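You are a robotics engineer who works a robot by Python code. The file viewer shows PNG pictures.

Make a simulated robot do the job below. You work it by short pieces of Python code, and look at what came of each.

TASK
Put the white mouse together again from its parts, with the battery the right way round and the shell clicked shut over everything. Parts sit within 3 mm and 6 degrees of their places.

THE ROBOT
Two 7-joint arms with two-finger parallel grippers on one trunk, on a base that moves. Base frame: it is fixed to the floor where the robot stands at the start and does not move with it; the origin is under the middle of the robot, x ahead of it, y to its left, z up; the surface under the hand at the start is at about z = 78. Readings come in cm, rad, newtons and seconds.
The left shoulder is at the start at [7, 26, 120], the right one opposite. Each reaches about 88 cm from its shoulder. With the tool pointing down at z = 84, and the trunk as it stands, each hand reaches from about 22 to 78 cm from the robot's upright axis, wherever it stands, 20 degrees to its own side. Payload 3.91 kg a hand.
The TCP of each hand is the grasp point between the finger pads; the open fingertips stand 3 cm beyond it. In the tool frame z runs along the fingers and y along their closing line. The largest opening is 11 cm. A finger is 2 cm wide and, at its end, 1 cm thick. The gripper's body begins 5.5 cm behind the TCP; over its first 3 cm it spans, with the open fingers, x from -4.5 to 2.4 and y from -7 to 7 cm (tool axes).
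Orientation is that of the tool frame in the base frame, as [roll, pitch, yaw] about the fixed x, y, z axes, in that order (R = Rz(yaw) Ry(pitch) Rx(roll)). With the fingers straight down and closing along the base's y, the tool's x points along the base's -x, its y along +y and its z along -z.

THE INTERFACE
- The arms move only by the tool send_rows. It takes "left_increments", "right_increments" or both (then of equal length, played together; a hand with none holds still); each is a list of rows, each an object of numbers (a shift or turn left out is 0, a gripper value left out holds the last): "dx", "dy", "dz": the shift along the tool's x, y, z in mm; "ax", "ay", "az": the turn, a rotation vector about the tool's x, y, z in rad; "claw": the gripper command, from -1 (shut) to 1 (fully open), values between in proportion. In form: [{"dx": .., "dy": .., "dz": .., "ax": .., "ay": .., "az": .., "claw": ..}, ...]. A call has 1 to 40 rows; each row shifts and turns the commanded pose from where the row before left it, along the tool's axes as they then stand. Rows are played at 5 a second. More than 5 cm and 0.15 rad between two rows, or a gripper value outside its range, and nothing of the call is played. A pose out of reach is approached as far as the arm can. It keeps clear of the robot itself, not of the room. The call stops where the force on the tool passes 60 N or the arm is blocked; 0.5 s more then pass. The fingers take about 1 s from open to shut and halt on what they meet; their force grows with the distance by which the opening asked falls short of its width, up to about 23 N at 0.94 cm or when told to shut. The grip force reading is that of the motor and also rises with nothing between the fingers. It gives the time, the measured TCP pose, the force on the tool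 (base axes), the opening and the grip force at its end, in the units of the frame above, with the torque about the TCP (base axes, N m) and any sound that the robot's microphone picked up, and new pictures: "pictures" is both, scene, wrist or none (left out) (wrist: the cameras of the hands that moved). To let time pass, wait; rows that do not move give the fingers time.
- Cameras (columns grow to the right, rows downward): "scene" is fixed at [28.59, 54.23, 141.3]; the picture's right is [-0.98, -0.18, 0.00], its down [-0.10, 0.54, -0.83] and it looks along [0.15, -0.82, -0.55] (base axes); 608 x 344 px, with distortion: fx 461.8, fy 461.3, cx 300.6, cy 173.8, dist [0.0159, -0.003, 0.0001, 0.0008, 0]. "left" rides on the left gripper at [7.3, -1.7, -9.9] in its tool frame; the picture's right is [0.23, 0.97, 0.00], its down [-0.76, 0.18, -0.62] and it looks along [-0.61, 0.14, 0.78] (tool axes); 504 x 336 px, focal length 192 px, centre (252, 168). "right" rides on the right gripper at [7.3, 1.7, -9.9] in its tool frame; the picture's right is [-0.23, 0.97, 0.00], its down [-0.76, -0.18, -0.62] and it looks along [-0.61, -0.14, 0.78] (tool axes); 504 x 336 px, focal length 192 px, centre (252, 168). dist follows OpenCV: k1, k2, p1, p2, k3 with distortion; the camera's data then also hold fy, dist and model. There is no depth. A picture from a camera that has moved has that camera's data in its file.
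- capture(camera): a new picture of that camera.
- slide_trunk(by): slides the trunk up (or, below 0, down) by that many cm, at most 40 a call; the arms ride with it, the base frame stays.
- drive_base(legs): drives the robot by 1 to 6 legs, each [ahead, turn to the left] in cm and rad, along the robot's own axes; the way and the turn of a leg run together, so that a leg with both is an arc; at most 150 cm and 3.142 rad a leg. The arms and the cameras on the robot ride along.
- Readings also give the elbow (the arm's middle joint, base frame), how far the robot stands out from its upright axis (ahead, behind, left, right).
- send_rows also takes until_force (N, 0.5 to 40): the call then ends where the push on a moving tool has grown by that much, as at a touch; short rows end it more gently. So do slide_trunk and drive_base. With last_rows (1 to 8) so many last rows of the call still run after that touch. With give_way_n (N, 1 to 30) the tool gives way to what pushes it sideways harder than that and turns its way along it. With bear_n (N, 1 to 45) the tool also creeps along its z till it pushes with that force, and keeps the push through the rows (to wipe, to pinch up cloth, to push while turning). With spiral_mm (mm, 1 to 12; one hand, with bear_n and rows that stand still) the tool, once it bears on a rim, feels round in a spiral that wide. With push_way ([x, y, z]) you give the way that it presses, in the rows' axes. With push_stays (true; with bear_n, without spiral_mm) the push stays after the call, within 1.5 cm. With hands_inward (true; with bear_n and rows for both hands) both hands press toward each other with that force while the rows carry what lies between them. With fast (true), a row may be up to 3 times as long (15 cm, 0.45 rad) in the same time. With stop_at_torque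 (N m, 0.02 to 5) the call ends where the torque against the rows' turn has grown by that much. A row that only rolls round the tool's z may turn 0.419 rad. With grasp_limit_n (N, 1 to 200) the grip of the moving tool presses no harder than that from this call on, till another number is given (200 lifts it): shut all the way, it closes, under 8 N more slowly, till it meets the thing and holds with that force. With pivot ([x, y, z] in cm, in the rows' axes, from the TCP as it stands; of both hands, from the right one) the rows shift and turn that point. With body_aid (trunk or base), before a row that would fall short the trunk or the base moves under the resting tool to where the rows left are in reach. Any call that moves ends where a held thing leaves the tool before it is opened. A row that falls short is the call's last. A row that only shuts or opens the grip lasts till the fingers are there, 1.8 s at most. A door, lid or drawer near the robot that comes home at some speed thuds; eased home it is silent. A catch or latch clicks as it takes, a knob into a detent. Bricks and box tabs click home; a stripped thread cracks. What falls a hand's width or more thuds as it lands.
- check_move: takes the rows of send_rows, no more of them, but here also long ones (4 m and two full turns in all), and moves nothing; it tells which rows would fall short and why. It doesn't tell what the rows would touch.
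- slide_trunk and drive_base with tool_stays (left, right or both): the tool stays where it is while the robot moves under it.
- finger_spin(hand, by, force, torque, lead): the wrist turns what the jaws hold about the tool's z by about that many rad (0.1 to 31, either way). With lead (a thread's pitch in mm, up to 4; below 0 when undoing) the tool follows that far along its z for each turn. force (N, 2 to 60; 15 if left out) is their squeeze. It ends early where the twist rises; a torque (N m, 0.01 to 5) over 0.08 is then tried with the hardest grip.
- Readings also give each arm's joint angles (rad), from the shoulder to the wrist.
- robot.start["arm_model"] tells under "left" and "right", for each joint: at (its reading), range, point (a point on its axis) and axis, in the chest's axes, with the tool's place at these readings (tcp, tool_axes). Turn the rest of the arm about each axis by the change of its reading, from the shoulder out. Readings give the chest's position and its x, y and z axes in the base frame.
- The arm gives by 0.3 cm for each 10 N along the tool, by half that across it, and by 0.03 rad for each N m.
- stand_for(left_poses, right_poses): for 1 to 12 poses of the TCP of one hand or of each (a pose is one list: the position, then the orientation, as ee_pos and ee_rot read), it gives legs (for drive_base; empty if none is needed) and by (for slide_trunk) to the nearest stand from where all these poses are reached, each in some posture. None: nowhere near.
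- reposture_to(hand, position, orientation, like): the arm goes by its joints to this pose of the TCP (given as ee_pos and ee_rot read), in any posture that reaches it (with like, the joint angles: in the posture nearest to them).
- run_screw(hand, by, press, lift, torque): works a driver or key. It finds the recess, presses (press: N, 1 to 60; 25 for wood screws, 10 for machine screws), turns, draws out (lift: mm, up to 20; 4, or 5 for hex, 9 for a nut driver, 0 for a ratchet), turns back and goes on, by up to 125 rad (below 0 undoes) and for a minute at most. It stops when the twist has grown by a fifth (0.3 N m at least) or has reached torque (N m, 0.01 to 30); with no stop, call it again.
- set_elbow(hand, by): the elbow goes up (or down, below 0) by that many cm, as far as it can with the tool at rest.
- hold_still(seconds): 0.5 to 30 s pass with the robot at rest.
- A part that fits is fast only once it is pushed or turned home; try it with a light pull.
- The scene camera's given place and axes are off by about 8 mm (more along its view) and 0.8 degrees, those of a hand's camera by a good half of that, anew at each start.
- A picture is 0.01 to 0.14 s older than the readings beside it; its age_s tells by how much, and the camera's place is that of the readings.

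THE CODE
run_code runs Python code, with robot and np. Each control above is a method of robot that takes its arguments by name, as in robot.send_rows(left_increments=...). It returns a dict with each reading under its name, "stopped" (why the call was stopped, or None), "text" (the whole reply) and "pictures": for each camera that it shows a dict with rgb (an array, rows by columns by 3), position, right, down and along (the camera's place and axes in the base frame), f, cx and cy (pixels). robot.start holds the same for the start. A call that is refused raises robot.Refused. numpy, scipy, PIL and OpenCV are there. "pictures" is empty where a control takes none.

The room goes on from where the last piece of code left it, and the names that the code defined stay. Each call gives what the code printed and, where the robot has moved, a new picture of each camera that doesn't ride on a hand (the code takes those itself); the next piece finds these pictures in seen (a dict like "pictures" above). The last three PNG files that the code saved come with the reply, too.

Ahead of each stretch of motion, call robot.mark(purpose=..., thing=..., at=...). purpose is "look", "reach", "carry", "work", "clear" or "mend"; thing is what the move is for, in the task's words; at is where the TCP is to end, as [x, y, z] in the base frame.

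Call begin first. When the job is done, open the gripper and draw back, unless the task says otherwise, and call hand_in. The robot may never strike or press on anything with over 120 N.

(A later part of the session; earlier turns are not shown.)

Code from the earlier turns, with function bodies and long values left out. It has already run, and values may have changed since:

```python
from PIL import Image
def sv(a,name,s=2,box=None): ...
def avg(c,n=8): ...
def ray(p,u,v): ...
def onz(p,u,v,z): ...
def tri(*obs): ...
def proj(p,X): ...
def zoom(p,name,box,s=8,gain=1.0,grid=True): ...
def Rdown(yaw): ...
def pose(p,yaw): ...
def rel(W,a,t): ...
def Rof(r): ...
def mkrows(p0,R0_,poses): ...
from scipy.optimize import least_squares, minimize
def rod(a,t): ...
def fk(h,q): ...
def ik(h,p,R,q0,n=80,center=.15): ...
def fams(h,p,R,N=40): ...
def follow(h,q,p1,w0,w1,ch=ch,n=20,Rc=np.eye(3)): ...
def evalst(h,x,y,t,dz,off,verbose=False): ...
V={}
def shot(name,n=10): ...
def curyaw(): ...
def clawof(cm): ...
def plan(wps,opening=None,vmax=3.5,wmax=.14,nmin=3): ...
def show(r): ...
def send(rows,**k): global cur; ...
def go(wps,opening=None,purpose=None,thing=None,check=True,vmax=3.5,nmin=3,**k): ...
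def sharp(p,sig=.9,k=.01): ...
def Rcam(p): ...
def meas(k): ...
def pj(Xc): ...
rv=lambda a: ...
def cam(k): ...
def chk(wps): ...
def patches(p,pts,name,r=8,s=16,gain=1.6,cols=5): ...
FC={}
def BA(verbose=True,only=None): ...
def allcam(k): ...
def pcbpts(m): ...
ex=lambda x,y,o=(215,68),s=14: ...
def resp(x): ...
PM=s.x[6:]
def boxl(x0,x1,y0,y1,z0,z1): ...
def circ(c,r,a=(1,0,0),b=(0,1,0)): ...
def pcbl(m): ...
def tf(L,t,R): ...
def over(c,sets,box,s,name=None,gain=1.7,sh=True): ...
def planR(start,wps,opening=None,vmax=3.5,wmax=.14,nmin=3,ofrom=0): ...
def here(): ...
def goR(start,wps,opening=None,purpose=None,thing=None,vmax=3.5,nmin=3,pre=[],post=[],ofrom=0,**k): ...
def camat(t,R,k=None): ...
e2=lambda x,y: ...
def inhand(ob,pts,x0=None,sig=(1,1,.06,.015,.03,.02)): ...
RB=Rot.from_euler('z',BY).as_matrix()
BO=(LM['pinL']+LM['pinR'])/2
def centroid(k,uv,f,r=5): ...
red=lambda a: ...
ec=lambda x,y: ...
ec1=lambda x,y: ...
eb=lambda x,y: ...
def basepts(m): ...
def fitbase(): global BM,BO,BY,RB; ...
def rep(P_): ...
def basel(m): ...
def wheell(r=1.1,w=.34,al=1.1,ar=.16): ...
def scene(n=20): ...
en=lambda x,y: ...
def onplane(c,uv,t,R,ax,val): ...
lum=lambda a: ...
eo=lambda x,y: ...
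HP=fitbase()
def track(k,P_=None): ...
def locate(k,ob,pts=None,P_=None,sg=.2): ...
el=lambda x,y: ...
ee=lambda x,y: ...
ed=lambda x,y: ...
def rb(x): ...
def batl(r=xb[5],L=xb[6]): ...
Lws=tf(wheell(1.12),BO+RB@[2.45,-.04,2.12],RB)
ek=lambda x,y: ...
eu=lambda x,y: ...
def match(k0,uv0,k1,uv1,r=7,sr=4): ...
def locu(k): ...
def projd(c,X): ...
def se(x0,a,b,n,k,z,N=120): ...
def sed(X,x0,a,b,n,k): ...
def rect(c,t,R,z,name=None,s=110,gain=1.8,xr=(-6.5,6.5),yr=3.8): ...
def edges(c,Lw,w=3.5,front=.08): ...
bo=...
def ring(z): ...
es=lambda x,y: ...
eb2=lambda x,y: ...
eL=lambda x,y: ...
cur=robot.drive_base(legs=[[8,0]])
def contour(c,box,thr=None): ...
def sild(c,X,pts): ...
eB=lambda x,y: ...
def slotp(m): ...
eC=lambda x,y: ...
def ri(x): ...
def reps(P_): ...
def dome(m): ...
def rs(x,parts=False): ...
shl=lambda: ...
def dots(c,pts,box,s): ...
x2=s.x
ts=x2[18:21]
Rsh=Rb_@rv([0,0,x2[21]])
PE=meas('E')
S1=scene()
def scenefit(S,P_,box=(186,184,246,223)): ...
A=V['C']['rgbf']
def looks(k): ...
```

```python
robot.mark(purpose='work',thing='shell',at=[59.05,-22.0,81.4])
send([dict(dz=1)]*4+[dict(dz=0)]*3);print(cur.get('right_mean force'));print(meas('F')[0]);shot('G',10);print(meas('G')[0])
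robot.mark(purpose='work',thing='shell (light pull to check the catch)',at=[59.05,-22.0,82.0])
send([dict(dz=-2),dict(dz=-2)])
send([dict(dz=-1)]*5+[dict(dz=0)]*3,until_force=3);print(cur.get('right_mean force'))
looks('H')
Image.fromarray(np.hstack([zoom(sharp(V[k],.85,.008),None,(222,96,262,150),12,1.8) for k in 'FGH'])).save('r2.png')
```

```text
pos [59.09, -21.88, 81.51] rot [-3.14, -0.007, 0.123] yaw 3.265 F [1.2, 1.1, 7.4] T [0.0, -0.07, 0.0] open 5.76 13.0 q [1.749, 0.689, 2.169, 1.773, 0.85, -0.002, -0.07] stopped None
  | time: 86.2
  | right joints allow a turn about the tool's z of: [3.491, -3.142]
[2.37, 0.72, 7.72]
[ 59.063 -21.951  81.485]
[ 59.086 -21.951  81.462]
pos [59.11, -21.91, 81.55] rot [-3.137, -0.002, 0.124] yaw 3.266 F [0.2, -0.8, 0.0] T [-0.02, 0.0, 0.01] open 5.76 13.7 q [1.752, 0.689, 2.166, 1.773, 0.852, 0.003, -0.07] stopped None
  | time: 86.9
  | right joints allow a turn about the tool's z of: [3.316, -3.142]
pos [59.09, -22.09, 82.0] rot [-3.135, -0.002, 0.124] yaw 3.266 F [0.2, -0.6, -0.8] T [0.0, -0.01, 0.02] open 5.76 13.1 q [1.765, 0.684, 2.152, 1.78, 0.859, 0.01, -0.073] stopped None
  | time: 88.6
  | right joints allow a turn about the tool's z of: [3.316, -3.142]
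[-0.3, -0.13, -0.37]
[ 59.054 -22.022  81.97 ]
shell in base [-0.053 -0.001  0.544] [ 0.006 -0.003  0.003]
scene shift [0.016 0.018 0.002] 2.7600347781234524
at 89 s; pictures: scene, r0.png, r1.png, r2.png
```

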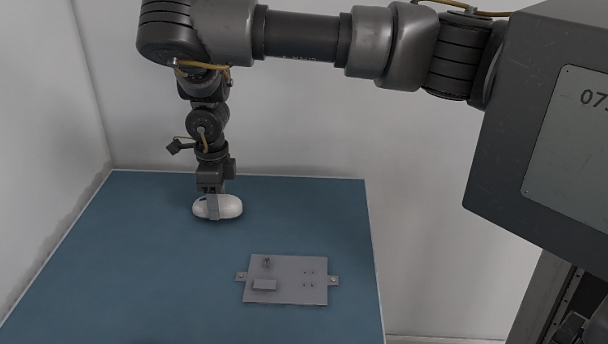

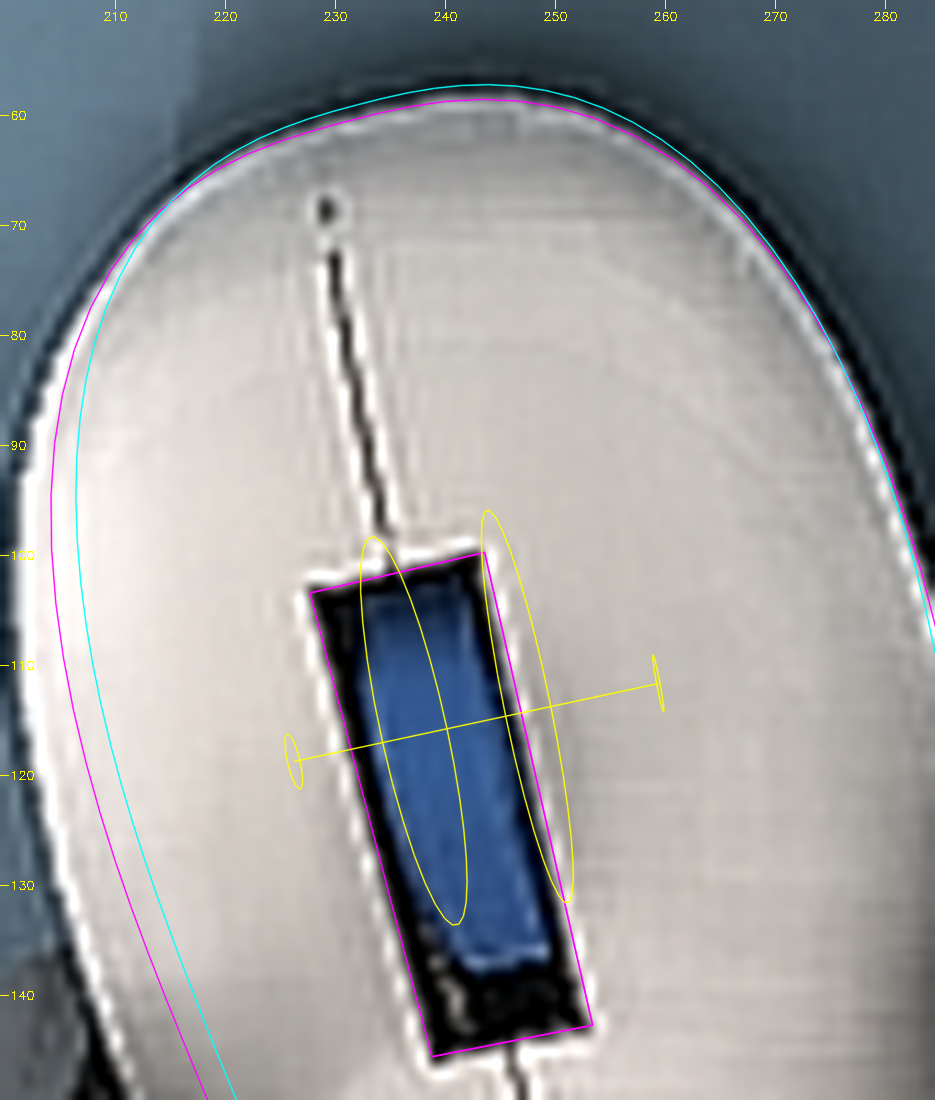

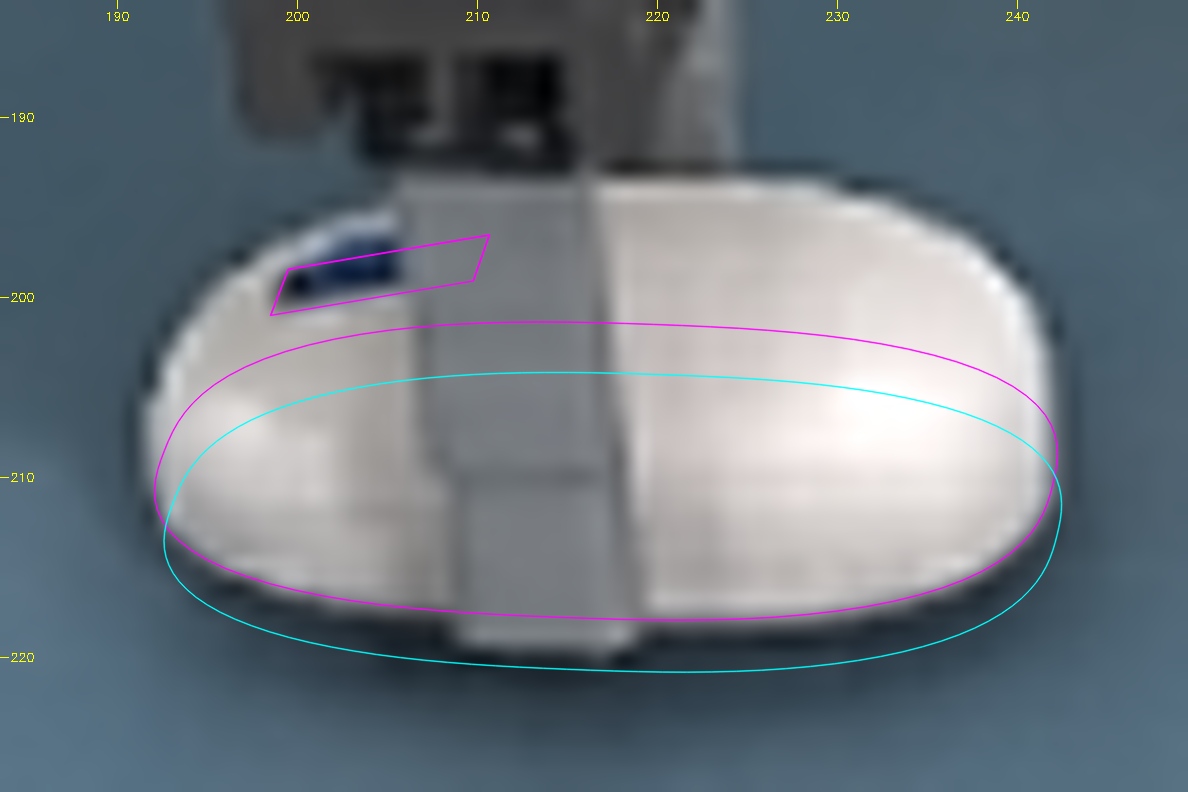

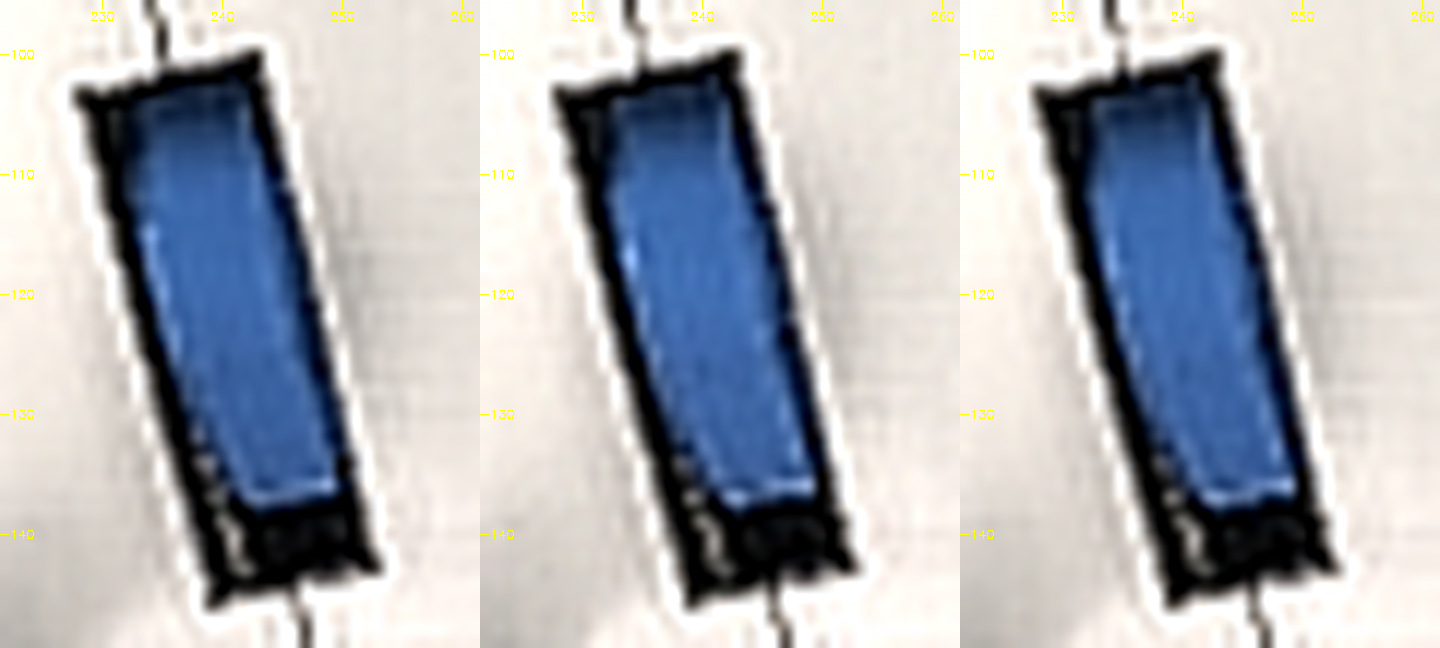

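```python
robot.mark(purpose='carry',thing='white mouse',at=[59.05,-22.0,81.47])
send([dict(dz=1.2),dict(dz=1.6),dict(dz=1.4),dict(dz=.8),dict(dz=.5),dict(dz=0),dict(dz=0)]);print(cur.get('right_mean force'))
robot.mark(purpose='clear',thing='white mouse',at=[59.05,-22.0,95.5])
send([dict(claw=clawof(9)),dict(dz=-4),dict(dz=-12),dict(dz=-22),dict(dz=-30),dict(dz=-30),dict(dz=-24),dict(dz=-13),dict(dz=-5)])
shot('I',20);zoom(sharp(V['I'],.85,.008),'r0.png',(190,25,300,135),9,1.3)
S=scene();over(S,[tf(shl(),BO+RB@[bo[0],0,0],RB)],(184,184,250,228),18,'r1.png',1.5,False);
```

```text
pos [59.03, -22.1, 81.59] rot [-3.137, -0.002, 0.124] yaw 3.266 F [-0.4, -0.1, -1.0] T [0.0, -0.01, 0.01] open 5.76 14.0 q [1.751, 0.689, 2.166, 1.772, 0.853, 0.003, -0.07] stopped None
  | time: 90.1
  | right joints allow a turn about the tool's z of: [3.316, -3.142]
[-0.15, -0.12, -0.5]
pos [59.08, -22.08, 95.61] rot [-3.137, 0.0, 0.124] yaw 3.266 F [0.4, 0.1, -0.7] T [0.01, 0.0, 0.03] open 9.03 0.1 q [2.061, 0.553, 1.792, 1.929, 0.979, 0.222, -0.152] stopped None
  | time: 92.9
  | right joints allow a turn about the tool's z of: [3.316, -2.967]
at 93 s; pictures: scene, r0.png, r1.png
```

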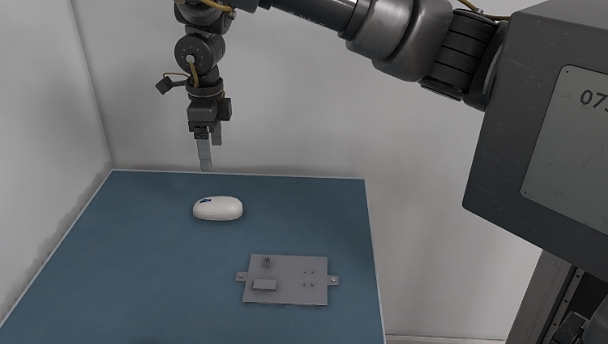

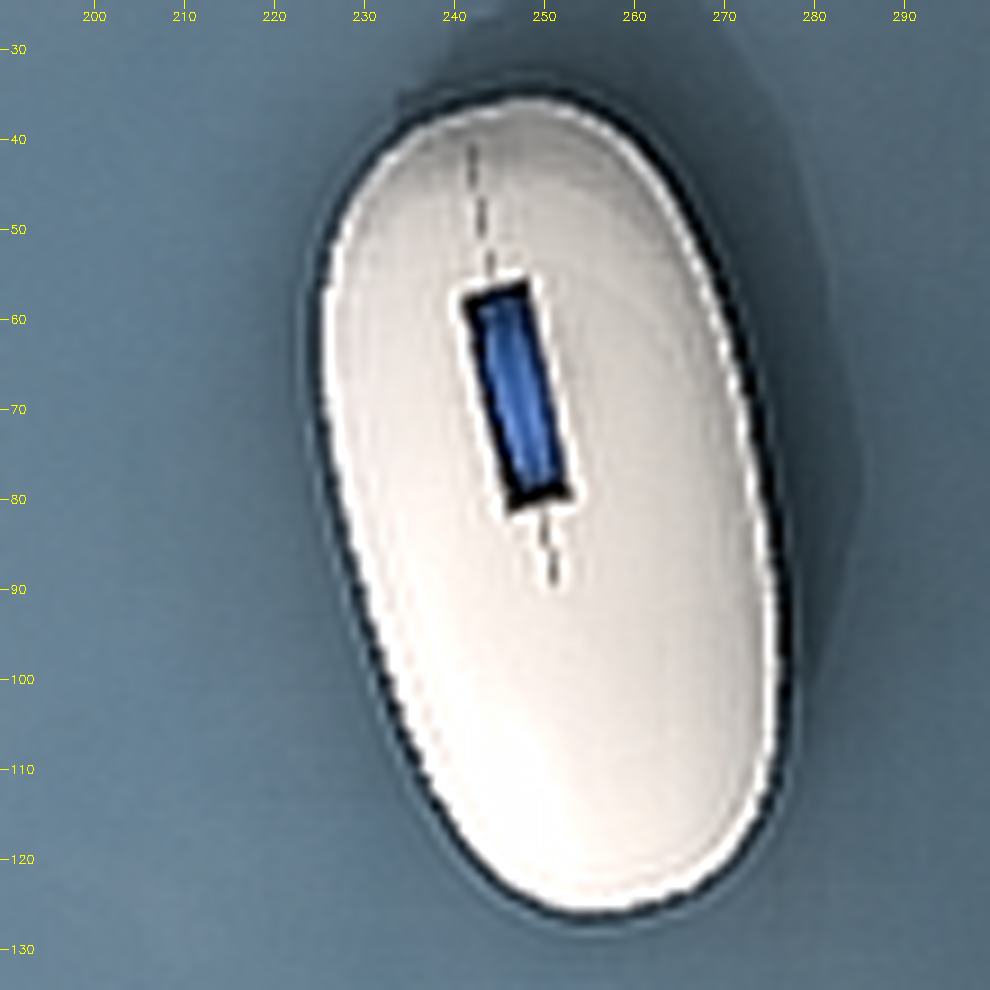

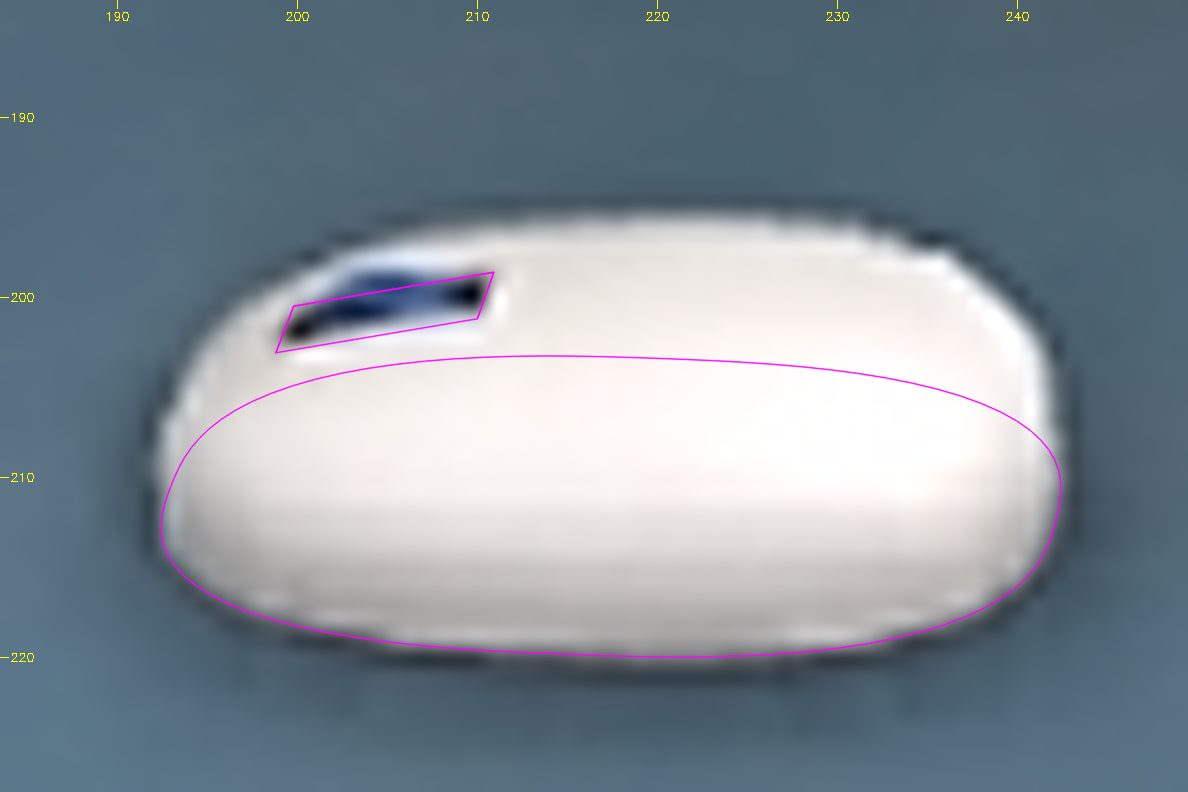

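Request:
hand_in()

```text
Handed in.
```

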